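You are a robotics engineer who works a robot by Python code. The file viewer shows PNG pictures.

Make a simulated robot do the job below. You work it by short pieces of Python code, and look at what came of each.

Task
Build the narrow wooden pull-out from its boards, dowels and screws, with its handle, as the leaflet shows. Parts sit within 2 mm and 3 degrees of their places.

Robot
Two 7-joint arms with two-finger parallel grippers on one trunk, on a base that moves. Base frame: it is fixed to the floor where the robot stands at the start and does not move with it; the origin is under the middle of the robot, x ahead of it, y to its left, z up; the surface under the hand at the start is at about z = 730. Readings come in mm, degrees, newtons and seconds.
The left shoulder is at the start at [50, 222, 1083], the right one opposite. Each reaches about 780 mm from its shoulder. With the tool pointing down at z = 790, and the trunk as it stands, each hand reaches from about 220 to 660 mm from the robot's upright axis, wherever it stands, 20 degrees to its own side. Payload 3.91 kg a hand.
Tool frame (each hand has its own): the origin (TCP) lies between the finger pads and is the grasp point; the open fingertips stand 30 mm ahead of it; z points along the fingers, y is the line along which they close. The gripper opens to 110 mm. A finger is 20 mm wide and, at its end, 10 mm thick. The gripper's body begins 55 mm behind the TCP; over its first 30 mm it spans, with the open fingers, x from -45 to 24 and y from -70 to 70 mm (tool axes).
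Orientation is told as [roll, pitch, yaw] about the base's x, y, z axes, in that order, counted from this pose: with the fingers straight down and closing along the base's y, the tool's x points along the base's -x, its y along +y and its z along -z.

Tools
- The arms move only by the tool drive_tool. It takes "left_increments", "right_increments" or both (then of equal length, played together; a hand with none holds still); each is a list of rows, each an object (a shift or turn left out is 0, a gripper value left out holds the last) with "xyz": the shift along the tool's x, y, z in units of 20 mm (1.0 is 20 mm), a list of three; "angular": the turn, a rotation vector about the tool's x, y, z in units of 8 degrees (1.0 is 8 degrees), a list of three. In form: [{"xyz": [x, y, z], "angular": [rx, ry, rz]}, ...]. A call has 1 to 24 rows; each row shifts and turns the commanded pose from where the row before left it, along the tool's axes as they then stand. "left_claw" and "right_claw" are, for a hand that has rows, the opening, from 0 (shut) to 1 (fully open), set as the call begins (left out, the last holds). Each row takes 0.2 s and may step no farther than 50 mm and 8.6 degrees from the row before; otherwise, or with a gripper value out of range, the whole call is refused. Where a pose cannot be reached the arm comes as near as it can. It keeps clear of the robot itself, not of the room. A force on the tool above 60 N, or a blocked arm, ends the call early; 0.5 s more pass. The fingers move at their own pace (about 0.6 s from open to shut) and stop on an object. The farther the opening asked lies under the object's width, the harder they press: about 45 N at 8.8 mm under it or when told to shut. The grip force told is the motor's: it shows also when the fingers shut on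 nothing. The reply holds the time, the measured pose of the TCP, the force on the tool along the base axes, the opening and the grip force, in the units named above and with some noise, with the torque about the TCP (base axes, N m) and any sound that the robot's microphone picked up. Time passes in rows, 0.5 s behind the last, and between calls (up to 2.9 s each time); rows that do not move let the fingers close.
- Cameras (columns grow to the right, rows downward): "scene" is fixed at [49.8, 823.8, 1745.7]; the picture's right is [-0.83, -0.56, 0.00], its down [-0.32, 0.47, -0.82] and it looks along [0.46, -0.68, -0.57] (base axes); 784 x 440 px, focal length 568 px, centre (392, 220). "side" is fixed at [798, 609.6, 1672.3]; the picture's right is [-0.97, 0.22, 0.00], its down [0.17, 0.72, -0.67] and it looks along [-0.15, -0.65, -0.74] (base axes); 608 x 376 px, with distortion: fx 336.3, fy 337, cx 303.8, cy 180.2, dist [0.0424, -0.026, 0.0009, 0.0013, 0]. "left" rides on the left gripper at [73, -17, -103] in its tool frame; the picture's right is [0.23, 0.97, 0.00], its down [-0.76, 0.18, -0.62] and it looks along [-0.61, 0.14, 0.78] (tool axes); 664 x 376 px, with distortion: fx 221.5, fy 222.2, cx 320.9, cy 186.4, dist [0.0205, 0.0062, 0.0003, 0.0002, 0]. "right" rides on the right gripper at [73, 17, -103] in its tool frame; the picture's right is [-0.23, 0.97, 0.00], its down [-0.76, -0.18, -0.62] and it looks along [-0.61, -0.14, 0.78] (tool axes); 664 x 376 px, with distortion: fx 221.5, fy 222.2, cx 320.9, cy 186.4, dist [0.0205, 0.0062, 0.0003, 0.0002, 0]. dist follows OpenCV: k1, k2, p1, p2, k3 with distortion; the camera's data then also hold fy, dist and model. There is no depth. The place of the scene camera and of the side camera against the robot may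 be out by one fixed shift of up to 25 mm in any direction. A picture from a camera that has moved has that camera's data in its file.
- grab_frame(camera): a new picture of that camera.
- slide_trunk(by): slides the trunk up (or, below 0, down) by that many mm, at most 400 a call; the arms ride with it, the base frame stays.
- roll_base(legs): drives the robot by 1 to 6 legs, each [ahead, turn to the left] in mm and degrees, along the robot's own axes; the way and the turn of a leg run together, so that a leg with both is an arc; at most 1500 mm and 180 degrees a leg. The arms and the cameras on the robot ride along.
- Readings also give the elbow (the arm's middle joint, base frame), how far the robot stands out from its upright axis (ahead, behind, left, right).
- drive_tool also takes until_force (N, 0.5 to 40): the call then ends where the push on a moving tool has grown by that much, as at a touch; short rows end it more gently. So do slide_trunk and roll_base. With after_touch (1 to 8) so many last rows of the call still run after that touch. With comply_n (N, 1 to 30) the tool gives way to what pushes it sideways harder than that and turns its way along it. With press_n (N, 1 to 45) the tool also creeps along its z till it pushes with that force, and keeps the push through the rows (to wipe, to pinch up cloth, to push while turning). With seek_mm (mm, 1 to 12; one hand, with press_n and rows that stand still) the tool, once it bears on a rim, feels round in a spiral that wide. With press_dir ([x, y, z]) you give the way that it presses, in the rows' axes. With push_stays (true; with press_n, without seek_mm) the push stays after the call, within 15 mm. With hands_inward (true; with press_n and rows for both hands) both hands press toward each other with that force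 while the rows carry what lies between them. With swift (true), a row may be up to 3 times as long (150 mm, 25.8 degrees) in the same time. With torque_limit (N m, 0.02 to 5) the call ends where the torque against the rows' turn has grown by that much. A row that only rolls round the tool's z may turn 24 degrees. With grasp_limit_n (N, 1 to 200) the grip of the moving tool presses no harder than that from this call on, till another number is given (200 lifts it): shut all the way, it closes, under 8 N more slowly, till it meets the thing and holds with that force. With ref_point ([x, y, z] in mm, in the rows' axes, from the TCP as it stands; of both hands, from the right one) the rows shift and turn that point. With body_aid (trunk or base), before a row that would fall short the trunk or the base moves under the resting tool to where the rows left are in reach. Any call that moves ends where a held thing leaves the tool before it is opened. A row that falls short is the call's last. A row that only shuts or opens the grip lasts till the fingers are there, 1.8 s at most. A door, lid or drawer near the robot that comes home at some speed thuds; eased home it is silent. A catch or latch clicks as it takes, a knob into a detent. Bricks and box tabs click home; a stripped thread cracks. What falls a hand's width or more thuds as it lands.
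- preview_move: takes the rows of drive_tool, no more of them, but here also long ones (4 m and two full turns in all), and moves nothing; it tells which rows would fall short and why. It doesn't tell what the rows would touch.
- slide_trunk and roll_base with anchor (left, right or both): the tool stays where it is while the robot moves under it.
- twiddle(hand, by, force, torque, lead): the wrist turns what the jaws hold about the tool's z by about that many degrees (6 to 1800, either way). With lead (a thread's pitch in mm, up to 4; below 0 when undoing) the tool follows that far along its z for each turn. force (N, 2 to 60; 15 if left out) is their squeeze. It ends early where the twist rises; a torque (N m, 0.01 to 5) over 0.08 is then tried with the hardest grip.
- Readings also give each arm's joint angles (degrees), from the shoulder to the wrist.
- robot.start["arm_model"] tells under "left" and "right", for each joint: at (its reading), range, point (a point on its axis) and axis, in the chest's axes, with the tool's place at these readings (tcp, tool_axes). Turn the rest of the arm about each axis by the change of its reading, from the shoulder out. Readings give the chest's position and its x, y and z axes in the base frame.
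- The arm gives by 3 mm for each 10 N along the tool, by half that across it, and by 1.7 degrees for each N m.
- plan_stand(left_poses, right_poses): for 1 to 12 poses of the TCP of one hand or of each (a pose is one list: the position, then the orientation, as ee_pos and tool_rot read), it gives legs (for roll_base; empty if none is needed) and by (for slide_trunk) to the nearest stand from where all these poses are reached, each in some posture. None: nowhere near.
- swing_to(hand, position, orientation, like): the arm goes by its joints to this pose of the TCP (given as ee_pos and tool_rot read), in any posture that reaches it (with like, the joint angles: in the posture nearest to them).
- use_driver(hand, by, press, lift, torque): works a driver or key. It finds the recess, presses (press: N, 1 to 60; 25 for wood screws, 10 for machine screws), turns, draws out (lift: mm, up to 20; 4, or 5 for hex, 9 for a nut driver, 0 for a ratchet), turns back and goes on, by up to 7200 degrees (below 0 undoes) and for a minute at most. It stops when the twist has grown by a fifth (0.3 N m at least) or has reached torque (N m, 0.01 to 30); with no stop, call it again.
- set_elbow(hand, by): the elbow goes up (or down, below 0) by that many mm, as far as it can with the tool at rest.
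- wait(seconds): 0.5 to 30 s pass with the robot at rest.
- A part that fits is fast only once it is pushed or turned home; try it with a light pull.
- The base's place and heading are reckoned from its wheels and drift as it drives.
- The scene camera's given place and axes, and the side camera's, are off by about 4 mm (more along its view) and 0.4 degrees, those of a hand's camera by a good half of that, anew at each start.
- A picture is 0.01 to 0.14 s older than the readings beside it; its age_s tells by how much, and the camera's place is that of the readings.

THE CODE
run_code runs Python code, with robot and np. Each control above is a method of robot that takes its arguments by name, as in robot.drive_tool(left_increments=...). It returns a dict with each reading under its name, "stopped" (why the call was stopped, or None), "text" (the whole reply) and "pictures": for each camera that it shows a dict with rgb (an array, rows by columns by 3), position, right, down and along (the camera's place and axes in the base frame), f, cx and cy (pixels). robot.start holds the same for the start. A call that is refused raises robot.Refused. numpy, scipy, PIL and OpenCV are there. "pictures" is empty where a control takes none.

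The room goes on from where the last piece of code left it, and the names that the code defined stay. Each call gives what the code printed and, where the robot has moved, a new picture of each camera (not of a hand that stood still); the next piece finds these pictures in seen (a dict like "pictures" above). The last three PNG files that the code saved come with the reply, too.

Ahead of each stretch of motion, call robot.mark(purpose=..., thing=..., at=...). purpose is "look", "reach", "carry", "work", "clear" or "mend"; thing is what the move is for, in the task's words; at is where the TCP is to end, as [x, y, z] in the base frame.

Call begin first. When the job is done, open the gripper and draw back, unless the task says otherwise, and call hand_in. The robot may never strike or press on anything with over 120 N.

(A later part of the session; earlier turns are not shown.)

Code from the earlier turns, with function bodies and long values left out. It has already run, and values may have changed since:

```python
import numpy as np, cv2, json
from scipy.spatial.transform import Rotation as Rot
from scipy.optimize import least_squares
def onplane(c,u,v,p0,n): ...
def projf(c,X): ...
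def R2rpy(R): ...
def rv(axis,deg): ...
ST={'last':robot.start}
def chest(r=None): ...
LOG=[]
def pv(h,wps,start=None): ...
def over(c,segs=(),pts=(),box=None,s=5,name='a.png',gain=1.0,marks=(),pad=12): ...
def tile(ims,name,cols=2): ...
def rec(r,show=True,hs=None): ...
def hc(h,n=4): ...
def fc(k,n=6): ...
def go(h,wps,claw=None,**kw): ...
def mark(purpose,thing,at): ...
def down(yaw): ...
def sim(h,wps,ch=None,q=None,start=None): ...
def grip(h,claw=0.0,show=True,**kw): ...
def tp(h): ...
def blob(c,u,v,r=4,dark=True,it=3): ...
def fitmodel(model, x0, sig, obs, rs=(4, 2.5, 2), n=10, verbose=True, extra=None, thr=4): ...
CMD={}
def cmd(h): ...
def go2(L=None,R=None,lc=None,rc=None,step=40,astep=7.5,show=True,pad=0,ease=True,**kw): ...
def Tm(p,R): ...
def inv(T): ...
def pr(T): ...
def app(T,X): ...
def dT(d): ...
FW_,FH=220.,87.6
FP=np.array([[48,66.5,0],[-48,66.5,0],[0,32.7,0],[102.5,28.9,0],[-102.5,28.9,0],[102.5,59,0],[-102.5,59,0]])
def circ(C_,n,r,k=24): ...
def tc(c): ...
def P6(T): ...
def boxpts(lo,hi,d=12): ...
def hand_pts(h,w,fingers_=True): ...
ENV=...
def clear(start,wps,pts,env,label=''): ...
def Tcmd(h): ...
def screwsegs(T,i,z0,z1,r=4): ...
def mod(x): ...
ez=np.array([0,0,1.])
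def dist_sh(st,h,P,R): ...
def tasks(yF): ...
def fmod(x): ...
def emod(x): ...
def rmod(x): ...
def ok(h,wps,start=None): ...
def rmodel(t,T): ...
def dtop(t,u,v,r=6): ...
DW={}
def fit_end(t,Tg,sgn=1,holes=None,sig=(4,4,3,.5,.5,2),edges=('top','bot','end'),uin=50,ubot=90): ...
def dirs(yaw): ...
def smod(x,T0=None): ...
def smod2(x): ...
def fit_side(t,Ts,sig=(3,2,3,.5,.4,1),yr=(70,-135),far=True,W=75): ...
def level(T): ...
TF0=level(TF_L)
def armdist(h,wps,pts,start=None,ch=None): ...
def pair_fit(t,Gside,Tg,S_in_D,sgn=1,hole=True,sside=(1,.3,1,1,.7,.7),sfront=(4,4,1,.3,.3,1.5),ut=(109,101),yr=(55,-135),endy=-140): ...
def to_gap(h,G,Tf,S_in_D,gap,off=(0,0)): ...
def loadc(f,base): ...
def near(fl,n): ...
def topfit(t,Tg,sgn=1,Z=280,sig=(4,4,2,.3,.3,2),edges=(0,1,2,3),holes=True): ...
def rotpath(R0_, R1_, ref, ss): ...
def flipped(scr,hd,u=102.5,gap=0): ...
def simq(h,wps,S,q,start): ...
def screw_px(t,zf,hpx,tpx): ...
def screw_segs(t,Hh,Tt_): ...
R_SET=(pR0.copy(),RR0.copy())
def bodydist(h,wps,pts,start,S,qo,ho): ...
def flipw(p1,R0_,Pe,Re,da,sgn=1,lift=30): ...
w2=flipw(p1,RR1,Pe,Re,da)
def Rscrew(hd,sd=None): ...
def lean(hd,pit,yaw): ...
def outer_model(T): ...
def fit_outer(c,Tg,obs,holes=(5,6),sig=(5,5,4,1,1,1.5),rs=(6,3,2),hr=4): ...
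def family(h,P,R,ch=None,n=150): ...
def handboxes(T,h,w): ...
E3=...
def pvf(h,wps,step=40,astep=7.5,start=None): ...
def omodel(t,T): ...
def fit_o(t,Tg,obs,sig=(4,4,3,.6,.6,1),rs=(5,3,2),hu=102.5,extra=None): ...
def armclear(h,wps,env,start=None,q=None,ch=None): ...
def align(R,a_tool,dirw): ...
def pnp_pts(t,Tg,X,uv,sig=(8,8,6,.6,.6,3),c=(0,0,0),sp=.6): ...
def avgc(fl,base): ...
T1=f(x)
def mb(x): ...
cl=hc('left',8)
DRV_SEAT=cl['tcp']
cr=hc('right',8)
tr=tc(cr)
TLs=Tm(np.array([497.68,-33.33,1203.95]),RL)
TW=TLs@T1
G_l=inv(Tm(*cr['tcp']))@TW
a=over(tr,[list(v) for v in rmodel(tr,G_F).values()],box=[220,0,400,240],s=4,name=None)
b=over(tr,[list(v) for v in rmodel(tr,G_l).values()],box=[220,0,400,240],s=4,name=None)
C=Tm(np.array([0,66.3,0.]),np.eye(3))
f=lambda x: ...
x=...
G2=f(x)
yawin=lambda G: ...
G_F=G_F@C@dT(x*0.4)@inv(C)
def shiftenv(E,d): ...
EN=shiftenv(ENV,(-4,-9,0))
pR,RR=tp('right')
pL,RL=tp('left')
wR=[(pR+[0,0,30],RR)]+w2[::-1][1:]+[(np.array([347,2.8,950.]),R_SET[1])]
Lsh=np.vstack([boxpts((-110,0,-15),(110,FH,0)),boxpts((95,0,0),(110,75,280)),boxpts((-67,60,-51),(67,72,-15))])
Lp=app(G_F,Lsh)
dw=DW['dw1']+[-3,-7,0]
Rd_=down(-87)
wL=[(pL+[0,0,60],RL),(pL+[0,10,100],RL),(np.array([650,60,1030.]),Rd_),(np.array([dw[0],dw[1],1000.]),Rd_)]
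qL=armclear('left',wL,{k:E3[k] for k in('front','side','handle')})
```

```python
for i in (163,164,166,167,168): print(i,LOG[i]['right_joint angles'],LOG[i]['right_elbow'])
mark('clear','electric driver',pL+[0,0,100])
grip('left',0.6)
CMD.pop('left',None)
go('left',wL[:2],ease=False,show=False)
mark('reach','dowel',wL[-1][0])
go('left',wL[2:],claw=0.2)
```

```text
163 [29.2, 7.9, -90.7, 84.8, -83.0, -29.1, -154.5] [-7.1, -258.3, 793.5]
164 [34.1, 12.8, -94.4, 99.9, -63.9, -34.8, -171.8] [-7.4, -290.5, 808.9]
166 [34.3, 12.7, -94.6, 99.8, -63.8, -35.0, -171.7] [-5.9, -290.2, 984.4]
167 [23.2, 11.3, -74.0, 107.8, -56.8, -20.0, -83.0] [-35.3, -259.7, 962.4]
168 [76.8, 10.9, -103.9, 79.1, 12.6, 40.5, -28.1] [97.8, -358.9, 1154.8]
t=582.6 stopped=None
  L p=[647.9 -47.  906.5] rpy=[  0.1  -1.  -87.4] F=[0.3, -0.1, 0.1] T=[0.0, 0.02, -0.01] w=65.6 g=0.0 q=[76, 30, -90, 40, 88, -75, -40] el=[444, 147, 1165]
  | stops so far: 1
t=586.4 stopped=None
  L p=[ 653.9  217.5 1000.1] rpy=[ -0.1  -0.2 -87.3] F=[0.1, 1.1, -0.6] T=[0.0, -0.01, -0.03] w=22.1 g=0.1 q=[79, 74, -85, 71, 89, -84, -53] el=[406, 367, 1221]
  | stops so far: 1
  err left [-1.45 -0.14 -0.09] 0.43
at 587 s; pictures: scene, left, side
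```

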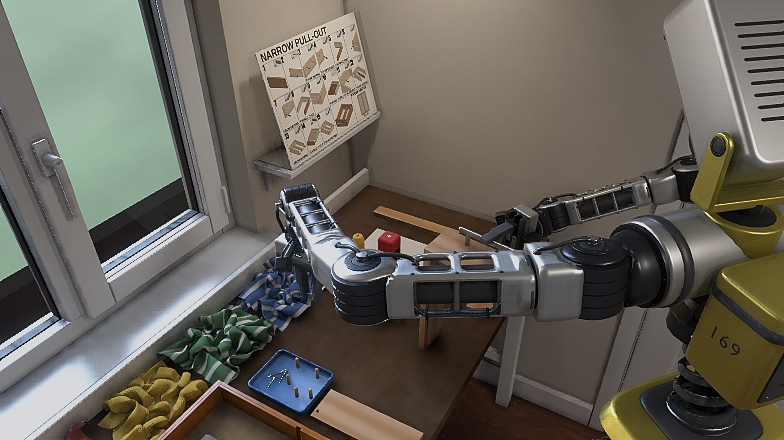

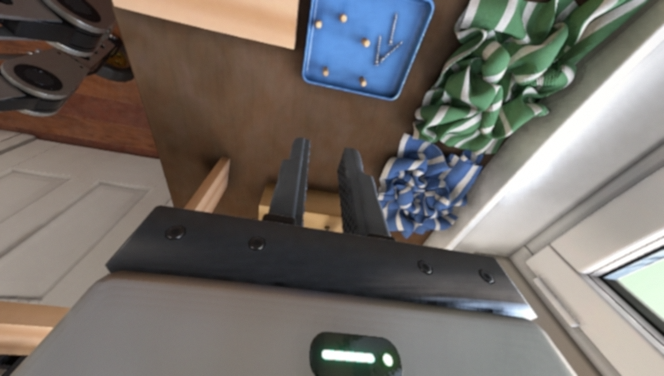

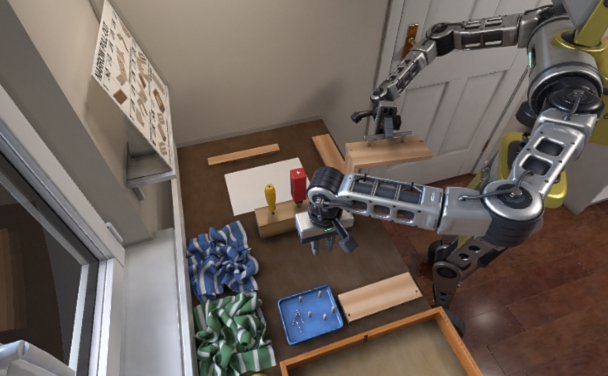

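```python
CMD.pop('right',None); pR,RR=cmd('right')
wR=[(pR+[0,0,30],RR)]+w2[::-1][1:]+[(np.array([358,3.6,950.]),R_SET[1])]
assert ok('right',wR)
mark('carry','front with side',wR[-1][0])
r=go('right',wR)
if not r['stopped'] and 'short' not in r['text']:
    mark('carry','front with side',wR[-1][0]-[0,0,178])
    rec(robot.slide_trunk(by=-178)); CMD.clear()
```

```text
t=596.4 stopped=None
  R p=[359.2   5.2 948.5] rpy=[ 89.9  -0.2 -70.1] F=[-1.0, 0.5, -5.9] T=[-0.26, 0.14, 0.04] w=50.3 g=44.9 q=[38, 10, -98, 97, -62, -37, -168] el=[14, -293, 998]
  | stops so far: 1
  err right [-1.19 -1.64  1.48] 0.63
t=599.2 stopped=None
  L p=[653.2 217.7 821.7] rpy=[ -0.2  -0.1 -87.5] F=[0.3, 0.0, -0.6] T=[-0.01, -0.06, -0.02] w=22.1 g=0.0 q=[83, 74, -90, 72, 90, -83, -53] el=[405, 364, 1044]
  R p=[360.1   4.1 769.9] rpy=[ 89.9  -0.2 -69.9] F=[0.5, 0.1, -6.3] T=[-0.27, 0.15, 0.0] w=50.3 g=45.3 q=[38, 10, -98, 97, -63, -37, -168] el=[11, -293, 824]
  | stops so far: 1
at 599 s; pictures: scene, right, left, side
```

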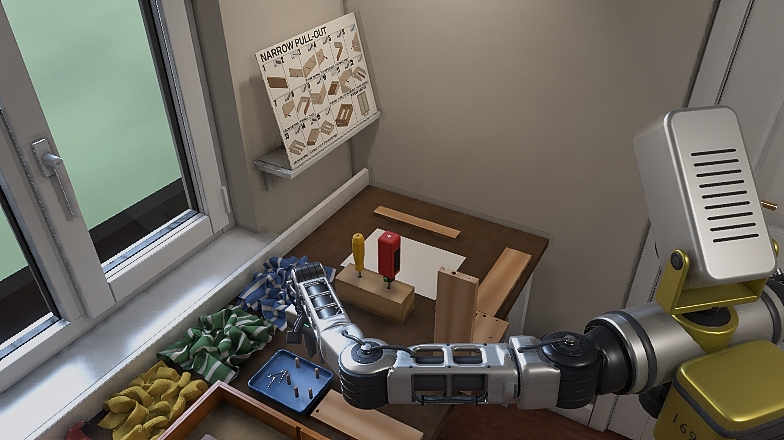

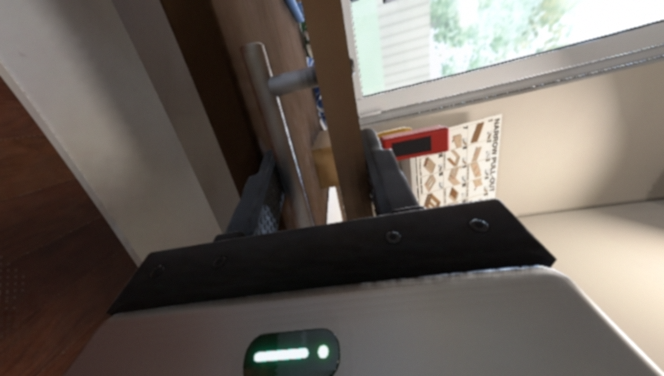

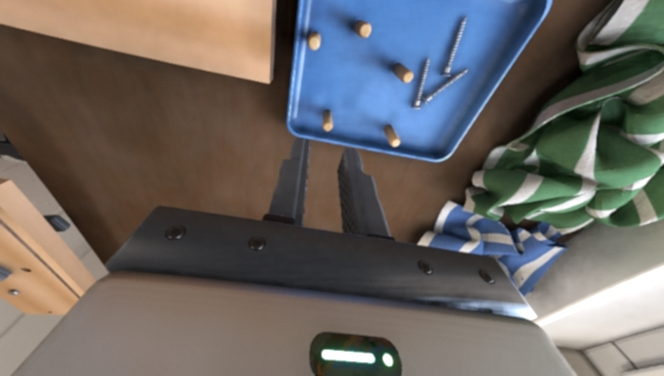

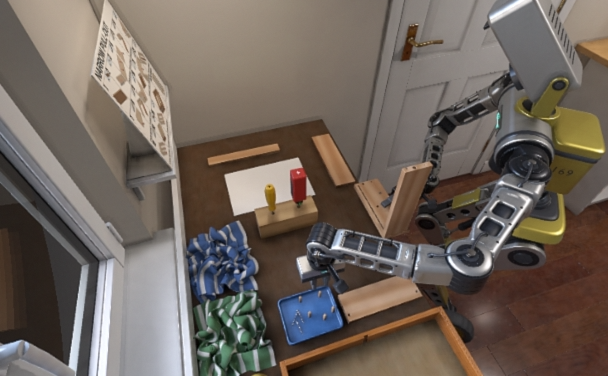

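```python
cr=hc('right',8); tr=tc(cr); cl=hc('left',8); tl=tc(cl)
TR=Tm(*cr['tcp']); TFn=TR@G_F; print(TFn,np.degrees(np.arctan2(TFn[1,0],TFn[0,0])))
def me(x):
    d,n=dirs(93.3+x[1]); p=np.array([385+x[0],0,729.+x[2]]); return {'top':(p+d*140,p-d*80),'bot':(p+d*140-[0,0,25],p-d*80-[0,0,25])}
over(cr,[list(v) for v in me([0,0,0]).values()]+[list(v) for v in rmodel(cr,TFn).values()],box=[150,0,420,240],s=3.6,name='a.png',gain=2.2)
over(cl,[circ(DW[k]+[-3,-7,0],ez,4) for k in('dw1','dw3','dw4','dw5','dw6')],box=[290,0,480,165],s=5.5,name='b.png')
```

```text
[[ -0.07  -1.     0.01 436.93]
 [  1.    -0.07   0.    13.32]
 [ -0.     0.01   1.   794.21]
 [  0.     0.     0.     1.  ]] 93.92007816472196
at 603 s; pictures: a.png, b.png
```

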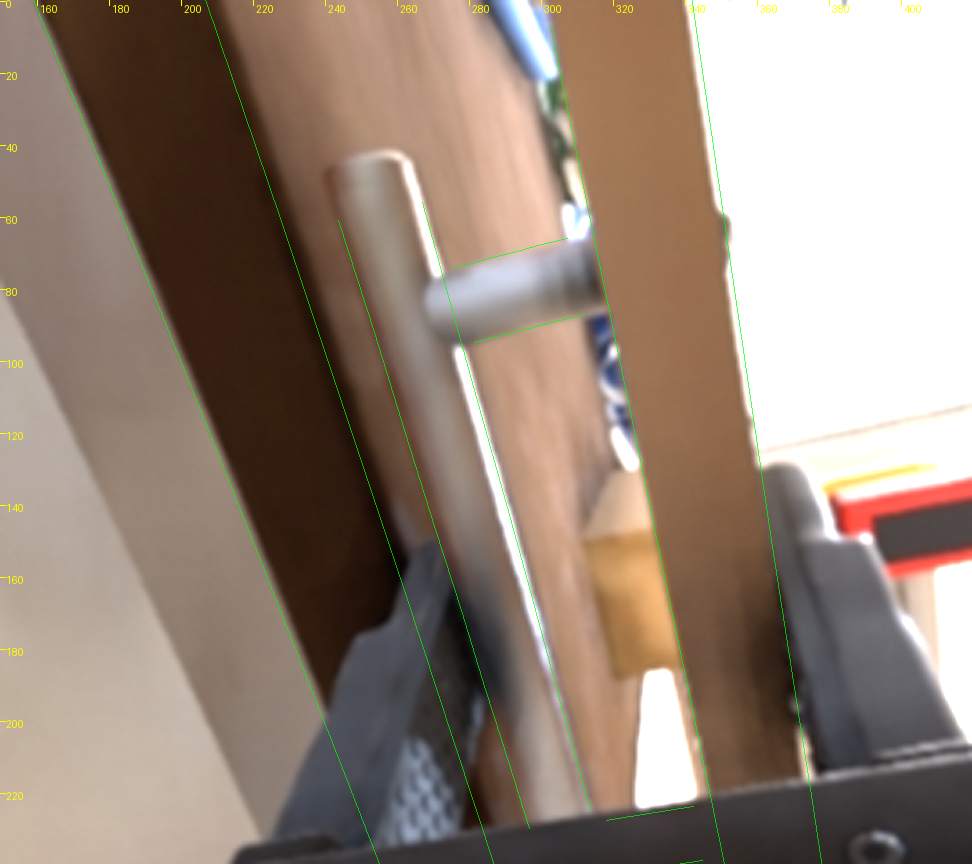

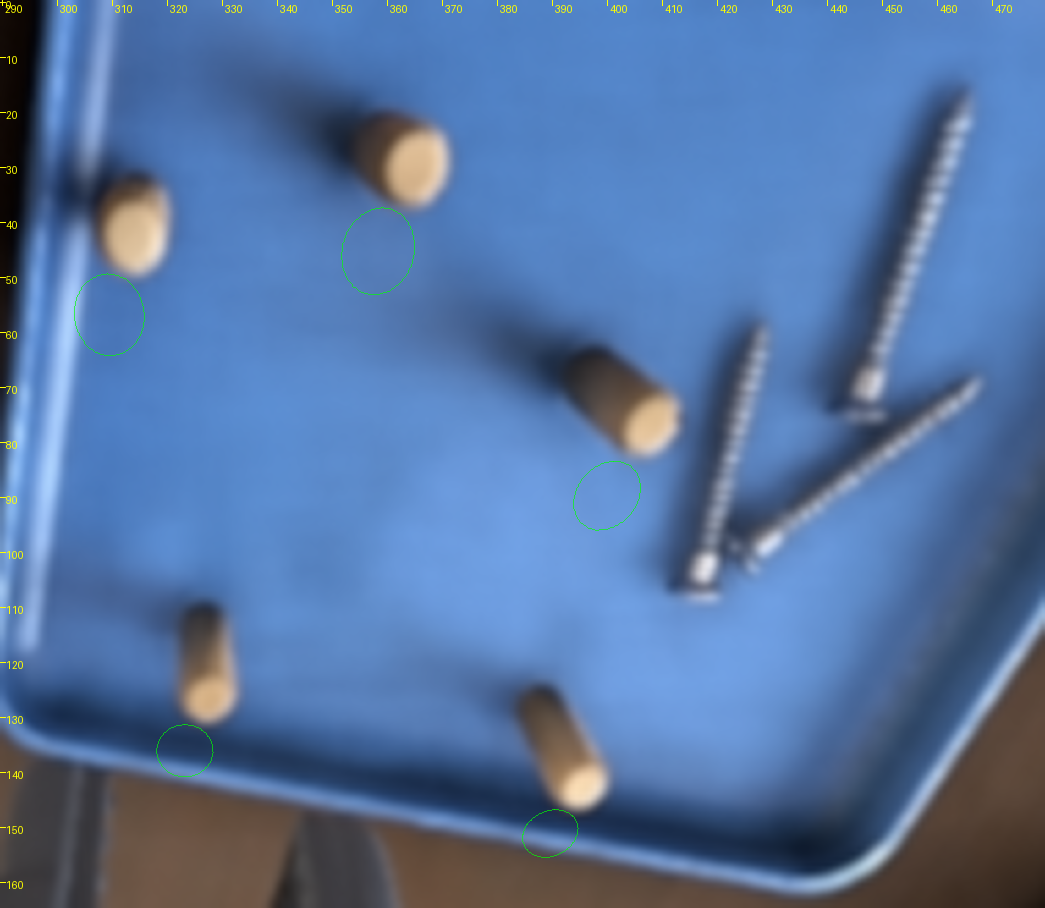

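```python
x=fitmodel(me,[2,0,0],(6,1.5,1.5),[(cr,'top',(.25,.7)),(cr,'bot',(.3,.75))],rs=(7,4,2),n=14,thr=2)
e=me(x)['top']; print('edge in drawer frame',app(inv(TFn),np.array(e)))
uv=dtop(tl,327.8,126.8,5); dwt=onplane(cl,*uv,[0,0,762.8],ez); print(uv,dwt)
for k,px in(('dw3',(314.3,42.3)),('dw4',(365.3,30)),('dw5',(408,77)),('dw6',(395.5,142.5))):
    u=dtop(tl,*px,6); print(k,onplane(cl,*u,[0,0,762.8],ez),DW[k])
print(cl['tcp'][0],DW['dw1'])
for i in (123,124,125,126,127,128,129,130,131,132,133): print(i,LOG[i].get('left_true',[None])[0],LOG[i]['left_ee_pos'],LOG[i]['left_ft_force'],LOG[i]['left_grip_width'],LOG[i]['left_grasp_force'])
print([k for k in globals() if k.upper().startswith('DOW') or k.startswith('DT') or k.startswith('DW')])
```

```text
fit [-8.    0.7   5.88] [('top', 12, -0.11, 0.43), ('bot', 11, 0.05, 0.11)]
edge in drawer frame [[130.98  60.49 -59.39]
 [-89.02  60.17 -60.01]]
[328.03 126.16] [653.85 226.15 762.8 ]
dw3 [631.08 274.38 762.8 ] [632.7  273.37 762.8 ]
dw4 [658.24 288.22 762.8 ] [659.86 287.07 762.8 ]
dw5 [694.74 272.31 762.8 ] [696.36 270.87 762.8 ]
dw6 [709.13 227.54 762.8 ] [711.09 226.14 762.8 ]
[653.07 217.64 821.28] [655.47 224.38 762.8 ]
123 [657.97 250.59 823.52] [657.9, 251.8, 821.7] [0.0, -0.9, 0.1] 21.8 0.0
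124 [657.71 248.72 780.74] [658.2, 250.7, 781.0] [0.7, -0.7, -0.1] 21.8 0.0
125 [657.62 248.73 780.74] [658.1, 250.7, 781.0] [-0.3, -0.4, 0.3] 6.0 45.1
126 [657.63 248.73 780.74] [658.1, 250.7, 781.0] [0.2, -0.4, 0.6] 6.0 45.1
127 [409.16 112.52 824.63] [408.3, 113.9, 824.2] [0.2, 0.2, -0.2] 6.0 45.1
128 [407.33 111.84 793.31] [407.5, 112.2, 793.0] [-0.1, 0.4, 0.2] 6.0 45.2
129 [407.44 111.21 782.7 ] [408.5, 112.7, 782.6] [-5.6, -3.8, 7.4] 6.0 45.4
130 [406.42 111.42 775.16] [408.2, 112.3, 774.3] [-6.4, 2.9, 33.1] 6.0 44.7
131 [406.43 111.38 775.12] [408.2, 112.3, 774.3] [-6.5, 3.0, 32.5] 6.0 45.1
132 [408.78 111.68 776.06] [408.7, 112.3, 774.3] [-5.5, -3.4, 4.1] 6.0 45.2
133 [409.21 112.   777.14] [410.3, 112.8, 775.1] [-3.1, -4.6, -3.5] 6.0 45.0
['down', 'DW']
at 603 s; pictures: none, as the robot has not moved
```

```python
CMD.clear(); CMD['left']=cl['tcp']; CMD['right']=cr['tcp']
Rd_=down(-87.5); Pd=np.array([dwt[0],dwt[1],780.7])
pR,RR=cmd('right')
Rset=level(TFn)[:3,:3]@G_F[:3,:3].T; Rset=R_SET[1]
wR=[(pR+[0,0,-28],RR),(np.array([367.5,4.6,725.]),Rset)]
wL=[(Pd+[0,0,18],Rd_),(Pd,Rd_)]
assert ok('right',wR) and ok('left',wL)
mark('carry','front with side',[367.5,4.6,720])
go2(L=wL,R=wR,step=16,pad=0)
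cl=hc('left',5); tl=tc(cl)
over(tl,[circ([0,0,18],ez,4)],box=[280,120,390,220],s=8,name='a.png')
```

```text
t=606.7 stopped=stopped in row 5 (right hand): the force on the tool passed its limit at 65 N (the readings are from after the stop); the commanded pose is now the measured one
  L p=[653.5 227.4 790.2] rpy=[  0.3   0.2 -87.3] F=[-0.4, 0.9, 0.4] T=[0.04, -0.02, -0.01] w=22.1 g=0.2 q=[79, 74, -90, 70, 91, -78, -54] el=[406, 365, 1034]
  R p=[359.1   5.5 765.4] rpy=[ 94.4  -1.6 -70.1] F=[-5.3, -0.3, 6.1] T=[-0.19, 0.0, 0.04] w=53.7 g=14.1 q=[36, 10, -98, 93, -75, -38, -159] el=[8, -286, 813]
  | stops so far: 2, the hardest at 65 N | stopped in row 5 (right hand): the force on the tool passed its limit at 65 N (the readings are from after the stop); the commanded pose is now the measured one
  err left [ 0.39 -1.24 -9.47] 0.36
  err right [  8.4   -0.92 -40.35] 4.38
at 607 s; hardest force stop 65 N; pictures: scene, right, left, side, a.png
```

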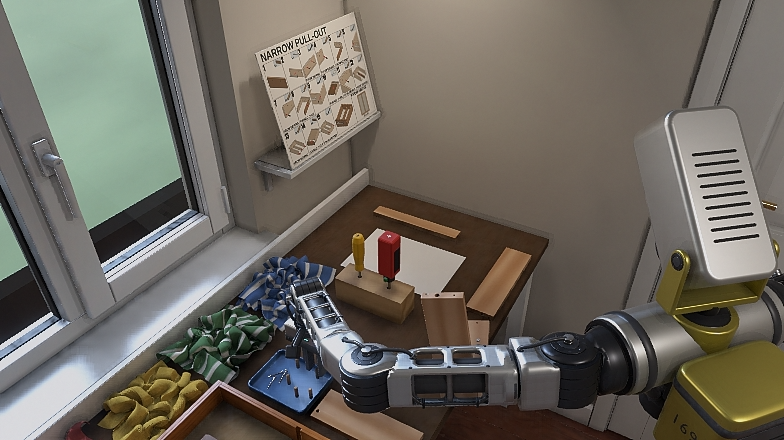

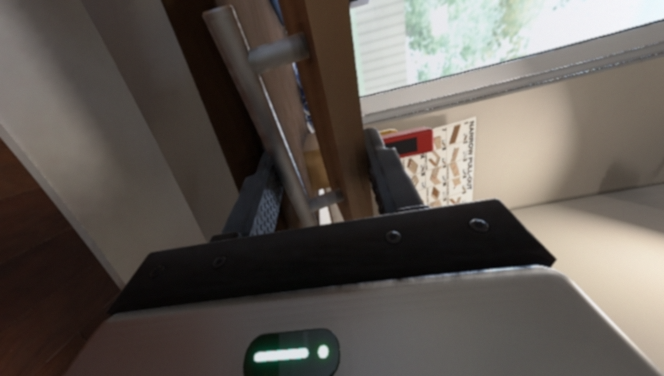

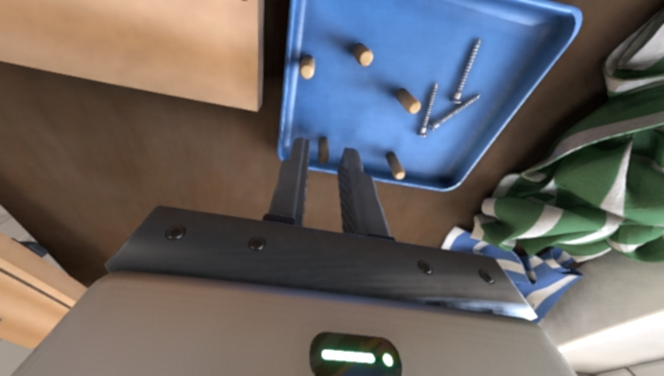

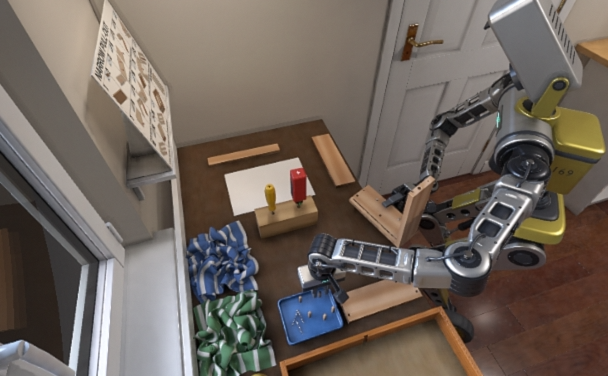

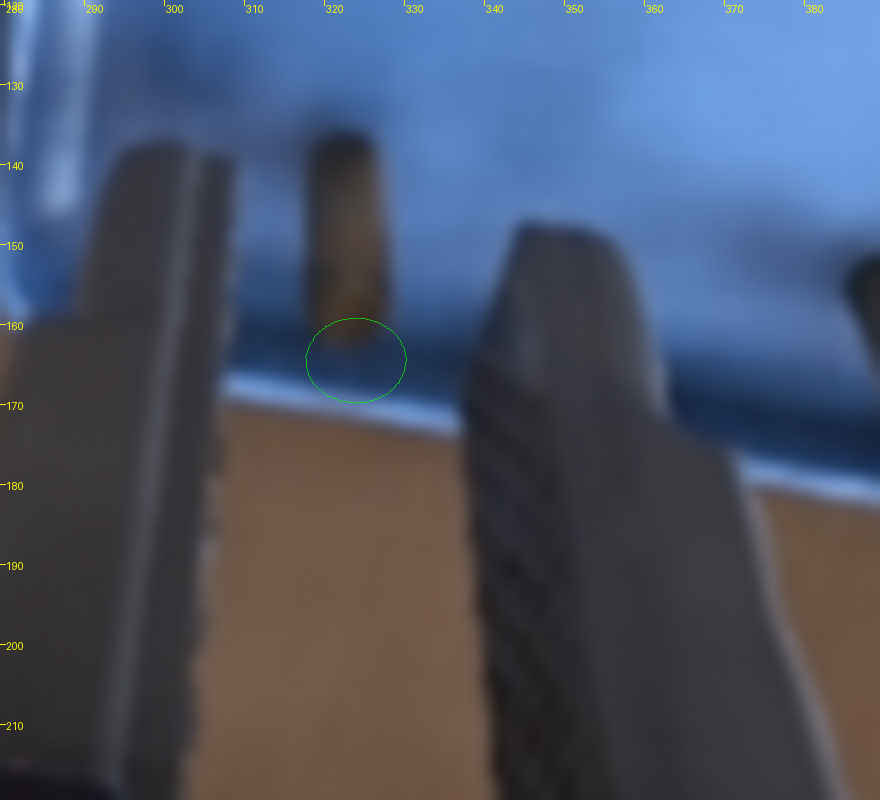

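```python
cr=hc('right',4); tr=tc(cr); cs=fc('scene',3); cd=fc('side',3)
over(tr,[list(v) for v in rmodel(tr,G_F).values()],box=[170,0,430,245],s=4,name='a.png',gain=2.0)
a=over(cd,[],box=[335,150,465,265],s=8,name='b.png',gain=1.3)
b=over(cs,[],box=[400,270,520,365],s=8,name='c.png',gain=1.3)
print(ST['last']['text']); print(cr['tcp'])
```

```text
t: 606.7
left_ee_pos: [654.5, 228.4, 790.2]
left_tool_rot: [0.2, 0.2, -87.5]
left_ft_force: [-0.4, 0.9, 0.4]
left_ft_torque: [0.04, -0.02, -0.01]
left_grip_width: 22.1
left_grasp_force: 0.2
left_joint angles: [78.8, 74.2, -90.5, 70.3, 90.7, -78.2, -54.3]
left_elbow: [406.9, 365.3, 1034.5]
right_ee_pos: [357.7, 5.1, 765.6]
right_tool_rot: [94.4, -1.6, -70.1]
right_ft_force: [-5.3, -0.3, 6.1]
right_ft_torque: [-0.19, 0.0, 0.04]
right_grip_width: 53.7
right_grasp_force: 14.1
right_joint angles: [36.1, 9.8, -97.5, 93.1, -75.4, -37.6, -159.4]
right_elbow: [8.7, -286.5, 813.6]
left joints allow a turn about the tool's z of: [110.0, -220.0]
right joints allow a turn about the tool's z of: [330.0, -40.0]
trunk travel left (down, up): [-300.0, 183.0]
robot x, y, heading: [-17.0, 52.1, -37.1]
stands out: [486.0, 293.0, 611.0, 308.0]
chest position: [-15.7, 52.9, 1055.7]
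chest axes: [[0.7972, -0.6037, 0.0007], [0.6037, 0.7972, 0.0005], [-0.0009, 0.0001, 1.0]]
stops so far: 2, the hardest at 65 N
stopped in row 5 (right hand): the force on the tool passed its limit at 65 N (the readings are from after the stop); the commanded pose is now the measured one
(array([359.1 ,   5.52, 765.35]), array([[-0.34, -0.08,  0.94],
       [ 0.94,  0.  ,  0.34],
       [-0.03,  1.  ,  0.08]]))
at 607 s; pictures: a.png, b.png, c.png
```

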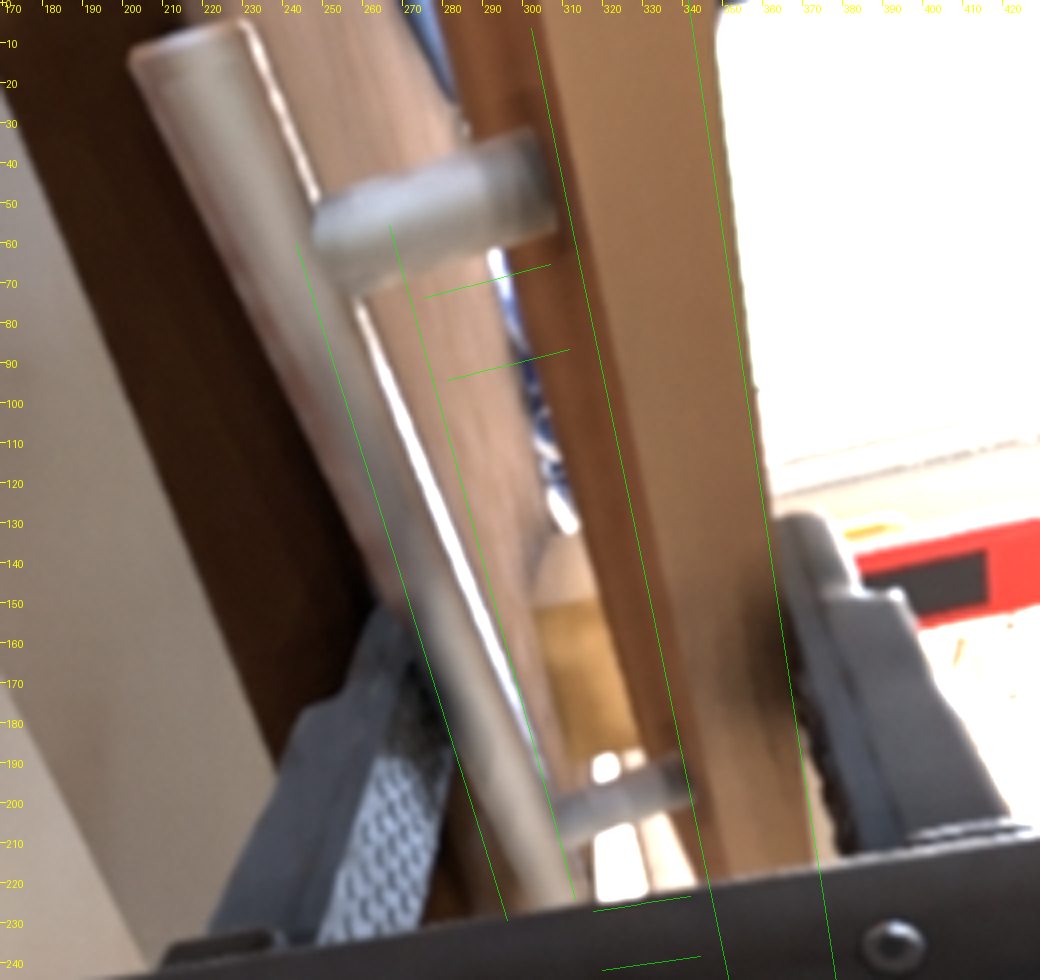

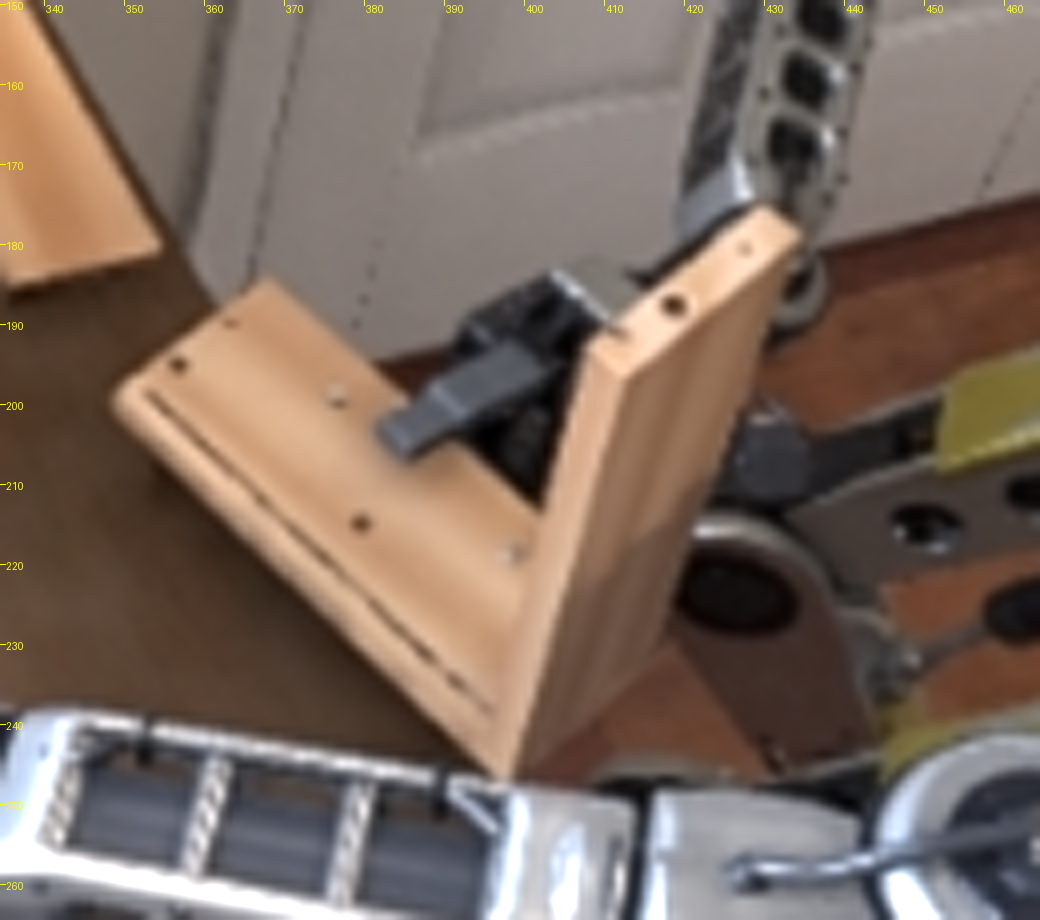

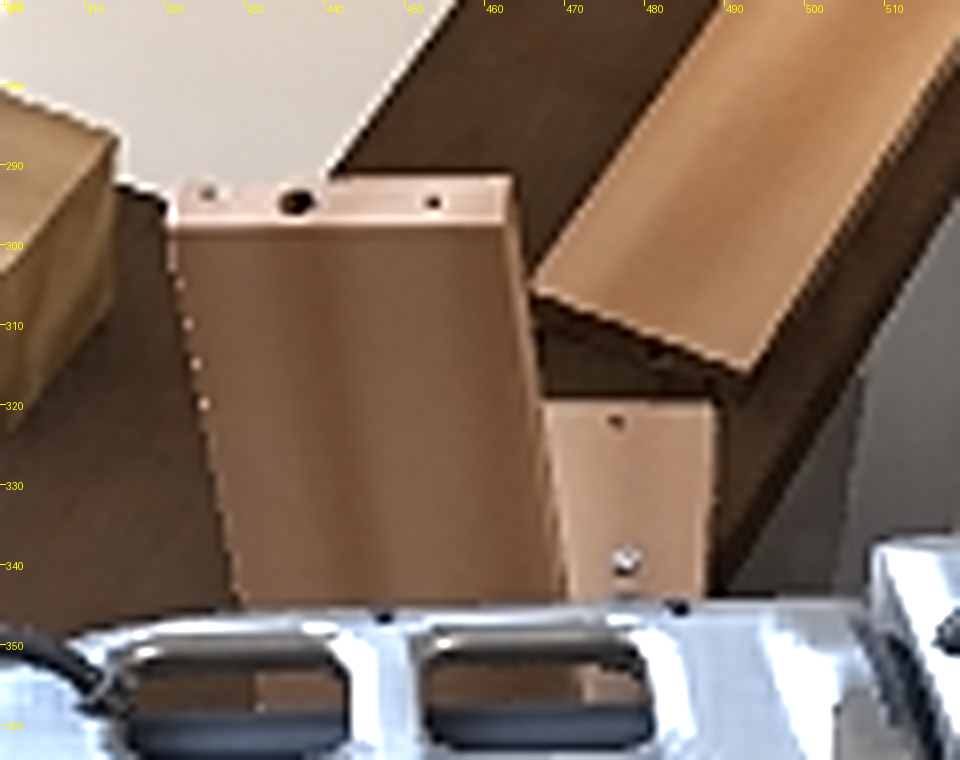

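```python
def multi_pnp(Tg,obs,sig=(20,20,20,20,20,30)):
    s=least_squares(lambda x:np.r_[np.concatenate([(projf(c,app(Tg@dT(x),X))[0]-uv)/.4 for c,X,uv in obs]),x/np.array(sig)],np.zeros(6),loss='soft_l1')
    T=Tg@dT(s.x); print('res',[np.round(projf(c,app(T,X))[0]-uv,1).tolist() for c,X,uv in obs]); return T
obs=[(cd,FP[4],blob(cd,356.8,195,2)),(cd,FP[2],blob(cd,379.6,214.8,2)),(cd,FP[6],blob(cd,363.4,189.6,2)),(cd,[-48,66.3,1],(376.6,199)),(cd,[48,66.3,1],(398.6,218.5)),
     (cd,[102.5,29.05,280],blob(cd,418.7,187.5,3)),(cd,[102.5,59.1,280],blob(cd,427.6,180.4,2)),
     (cs,[102.5,29.05,280],blob(cs,436.6,294.6,3)),(cs,[102.5,59.1,280],blob(cs,453.7,294.7,2)),(cs,FP[6],blob(cs,476.6,322,2))]
Tn=multi_pnp(Tm(np.array([430,30,790.]),rv(ez,118)),obs); print(Tn,R2rpy(Tn[:3,:3]))
Gn=inv(Tm(*cr['tcp']))@Tm(np.array([-4,-9,0.]),np.eye(3))@Tn; print(Gn)
C=Tm(np.array([0,66.3,0.]),np.eye(3))
pts=[([48,66.3,-15],(304.5,45)),([-48,66.3,-15],(340,194)),([68,66.3,-45],(216.5,10)),([48,66.3,-39.5],(251,62)),([-48,66.3,-39.5],(309,207))]
Gp=pnp_pts(tr,Gn,[p for p,u in pts],[u for p,u in pts],sig=(8,8,8,2,2,3),c=(0,66.3,0),sp=1.5); print(Gp)
over(tr,[list(v) for v in rmodel(tr,Gp).values()],box=[170,0,430,245],s=4,name='a.png',gain=2.0)
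```

```text
res [[-0.1, -0.1], [0.1, -0.0], [-0.0, 0.0], [0.0, 0.1], [0.1, 0.3], [0.1, 0.3], [-0.2, -0.1], [0.0, 0.1], [0.0, -0.2], [0.1, -0.1]]
[[ -0.41  -0.9    0.14 434.05]
 [  0.91  -0.4    0.1   56.25]
 [ -0.04   0.17   0.98 776.79]
 [  0.     0.     0.     1.  ]] [170.25  -2.11 -65.93]
[[ 1.   -0.07  0.02 14.79]
 [-0.    0.24  0.97  5.63]
 [-0.07 -0.97  0.24 81.58]
 [ 0.    0.    0.    1.  ]]
[[ 1.   -0.05  0.01 16.12]
 [-0.    0.24  0.97  4.92]
 [-0.05 -0.97  0.24 88.91]
 [ 0.    0.    0.    1.  ]]
at 607 s; pictures: a.png
```

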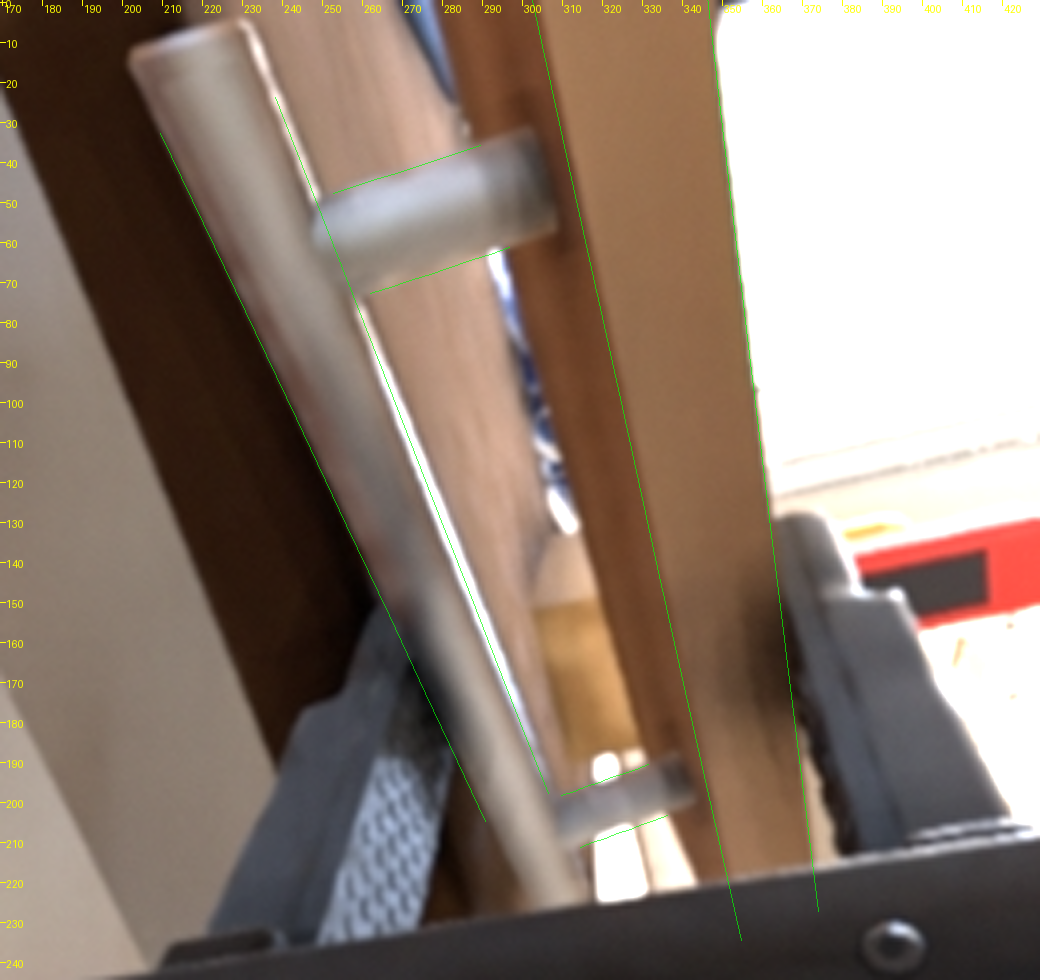

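```python
mark('mend','front with side',cr['tcp'][0]+[-3,0,6])
grip('right',0.0,grasp_limit_n=200)
CMD.clear(); pR,RR=cmd('right')
go('right',[(pR+[-3,0,6],RR)],pad=1)
cr=hc('right',5); tr=tc(cr)
over(tr,[list(v) for v in rmodel(tr,Gp).values()],box=[170,0,430,245],s=4,name='a.png',gain=2.0)
```

```text
t=611.9 stopped=None
  R p=[359.7   4.5 766.3] rpy=[ 94.3  -1.4 -69.9] F=[-2.3, 0.3, 3.3] T=[-0.21, 0.0, 0.09] w=53.1 g=44.9 q=[36, 10, -97, 93, -76, -37, -159] el=[6, -284, 814]
  | stops so far: 2, the hardest at 65 N
t=612.8 stopped=None
  R p=[356.1   3.6 767.6] rpy=[ 93.5  -1.5 -69.9] F=[0.2, -0.1, -5.2] T=[-0.43, 0.14, -0.02] w=53.1 g=44.9 q=[36, 10, -97, 94, -73, -37, -162] el=[7, -288, 815]
  | stops so far: 2, the hardest at 65 N
  err right [0.59 0.89 4.71] 0.86
at 613 s; pictures: scene, side, a.png
```

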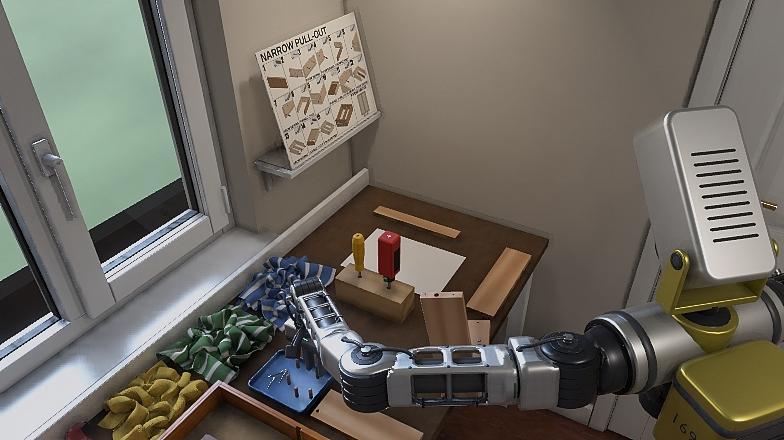

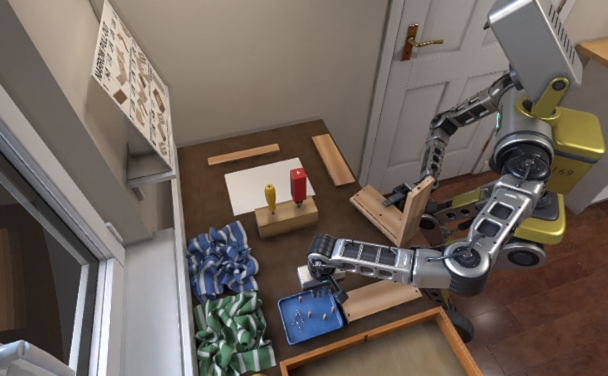

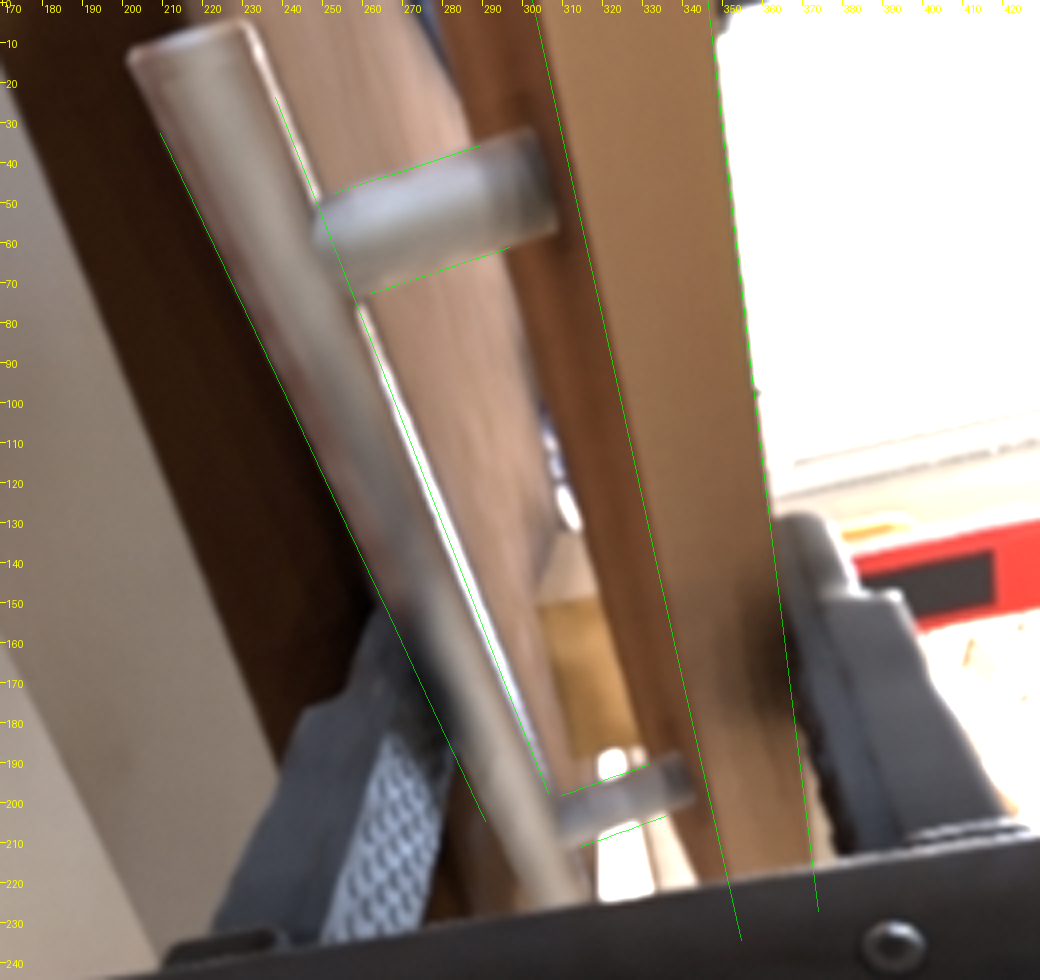

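```python
C=Tm(np.array([0,66.3,0.]),np.eye(3)); f=lambda x:Gp@C@dT(x)@inv(C)
def rmodel2(t,T):
    E=rmodel(t,T); E['far']=tuple(app(T,[[105,0,-15],[-105,0,-15]])); return E
x=fitmodel(lambda x:rmodel2(tr,f(x)),np.zeros(6),(3,3,2,1,1,2),[(tr,'e0',(.22,.45)),(tr,'e1',(.22,.6)),(tr,'b0',(.05,.35)),(tr,'b1',(.2,.6)),(tr,'p0',(.1,.9)),(tr,'p1',(.1,.8)),(tr,'q0',(.1,.8)),(tr,'q1',(.1,.8)),(tr,'far',(.3,.75))],rs=(4,3,2),n=12,thr=3)
Gp2=f(x); print(Gp2,app(Gp2,[0,66.3,-45]),app(Gp2,[0,FH,0]))
over(tr,[list(v) for v in rmodel2(tr,Gp2).values()],box=[170,0,430,245],s=4,name='a.png',gain=2.0)
pR,RR=tp('right')
def TFat(y,wedge,yaw=93.3,dz=0):
    d,n=dirs(93.3); p=np.array([385,0,744.+dz])+d*y; X,nn=dirs(yaw)
    return Tm(p+nn*wedge,np.stack([X,-nn,ez],1))
for y in (11,-10):
  for yaw in (93.3,99):
    w=[pr(TFat(y,40,yaw,45)@inv(Gp2)),pr(TFat(y,40,yaw,3)@inv(Gp2)),pr(TFat(y,57,yaw,0)@inv(Gp2))]
    print(y,yaw,w[-1][0],R2rpy(w[-1][1]),pv('right',w))
```

```text
fit [ 0.32  0.65  0.41 -0.52  0.14  0.86] [('e0', 11, 0.09, 0.11), ('e1', 9, -0.37, 0.06), ('b0', 12, -0.07, 0.06), ('b1', 12, 1.0, 1.2), ('p0', 4, -0.37, 0.46), ('p1', 9, 0.21, 0.54), ('q0', 12, -0.29, 0.66), ('q1', 12, 0.3, 0.14), ('far', 9, -0.21, 0.23)]
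[[ 1.   -0.06  0.02 17.42]
 [-0.    0.24  0.97  6.06]
 [-0.06 -0.97  0.24 88.46]
 [ 0.    0.    0.    1.  ]] [ 12.69 -22.04  13.57] [12.08 26.71  3.5 ]
11 93.3 [356.66  -2.45 717.03] [103.61   0.87 -90.2 ] right hand would fall short: row 2, 3 (row 2: the arm would meet the robot's body; short by 30.0 mm and 0.0 degrees; the last pose is in reach with the trunk moved by -50.0 mm; with body_aid the robot looks for a place from which the rows are in reach)
11 99 [358.13  -5.14 717.03] [103.61   0.87 -84.5 ] right hand would fall short: row 2 (row 2: the arm would meet the robot's body; short by 17.0 mm and 0.0 degrees; another posture of the arm reaches the last pose; with body_aid the robot looks for a place from which the rows are in reach)
-10 93.3 [357.87 -23.42 717.03] [103.61   0.87 -90.2 ] right hand would fall short: row 2, 3 (row 2: the arm would meet the robot's body; short by 20.0 mm and 0.0 degrees; another posture of the arm reaches the last pose; with body_aid the robot looks for a place from which the rows are in reach)
-10 99 [359.34 -26.11 717.03] [103.61   0.87 -84.5 ] every row is in reach
at 616 s; pictures: scene, side, a.png
```

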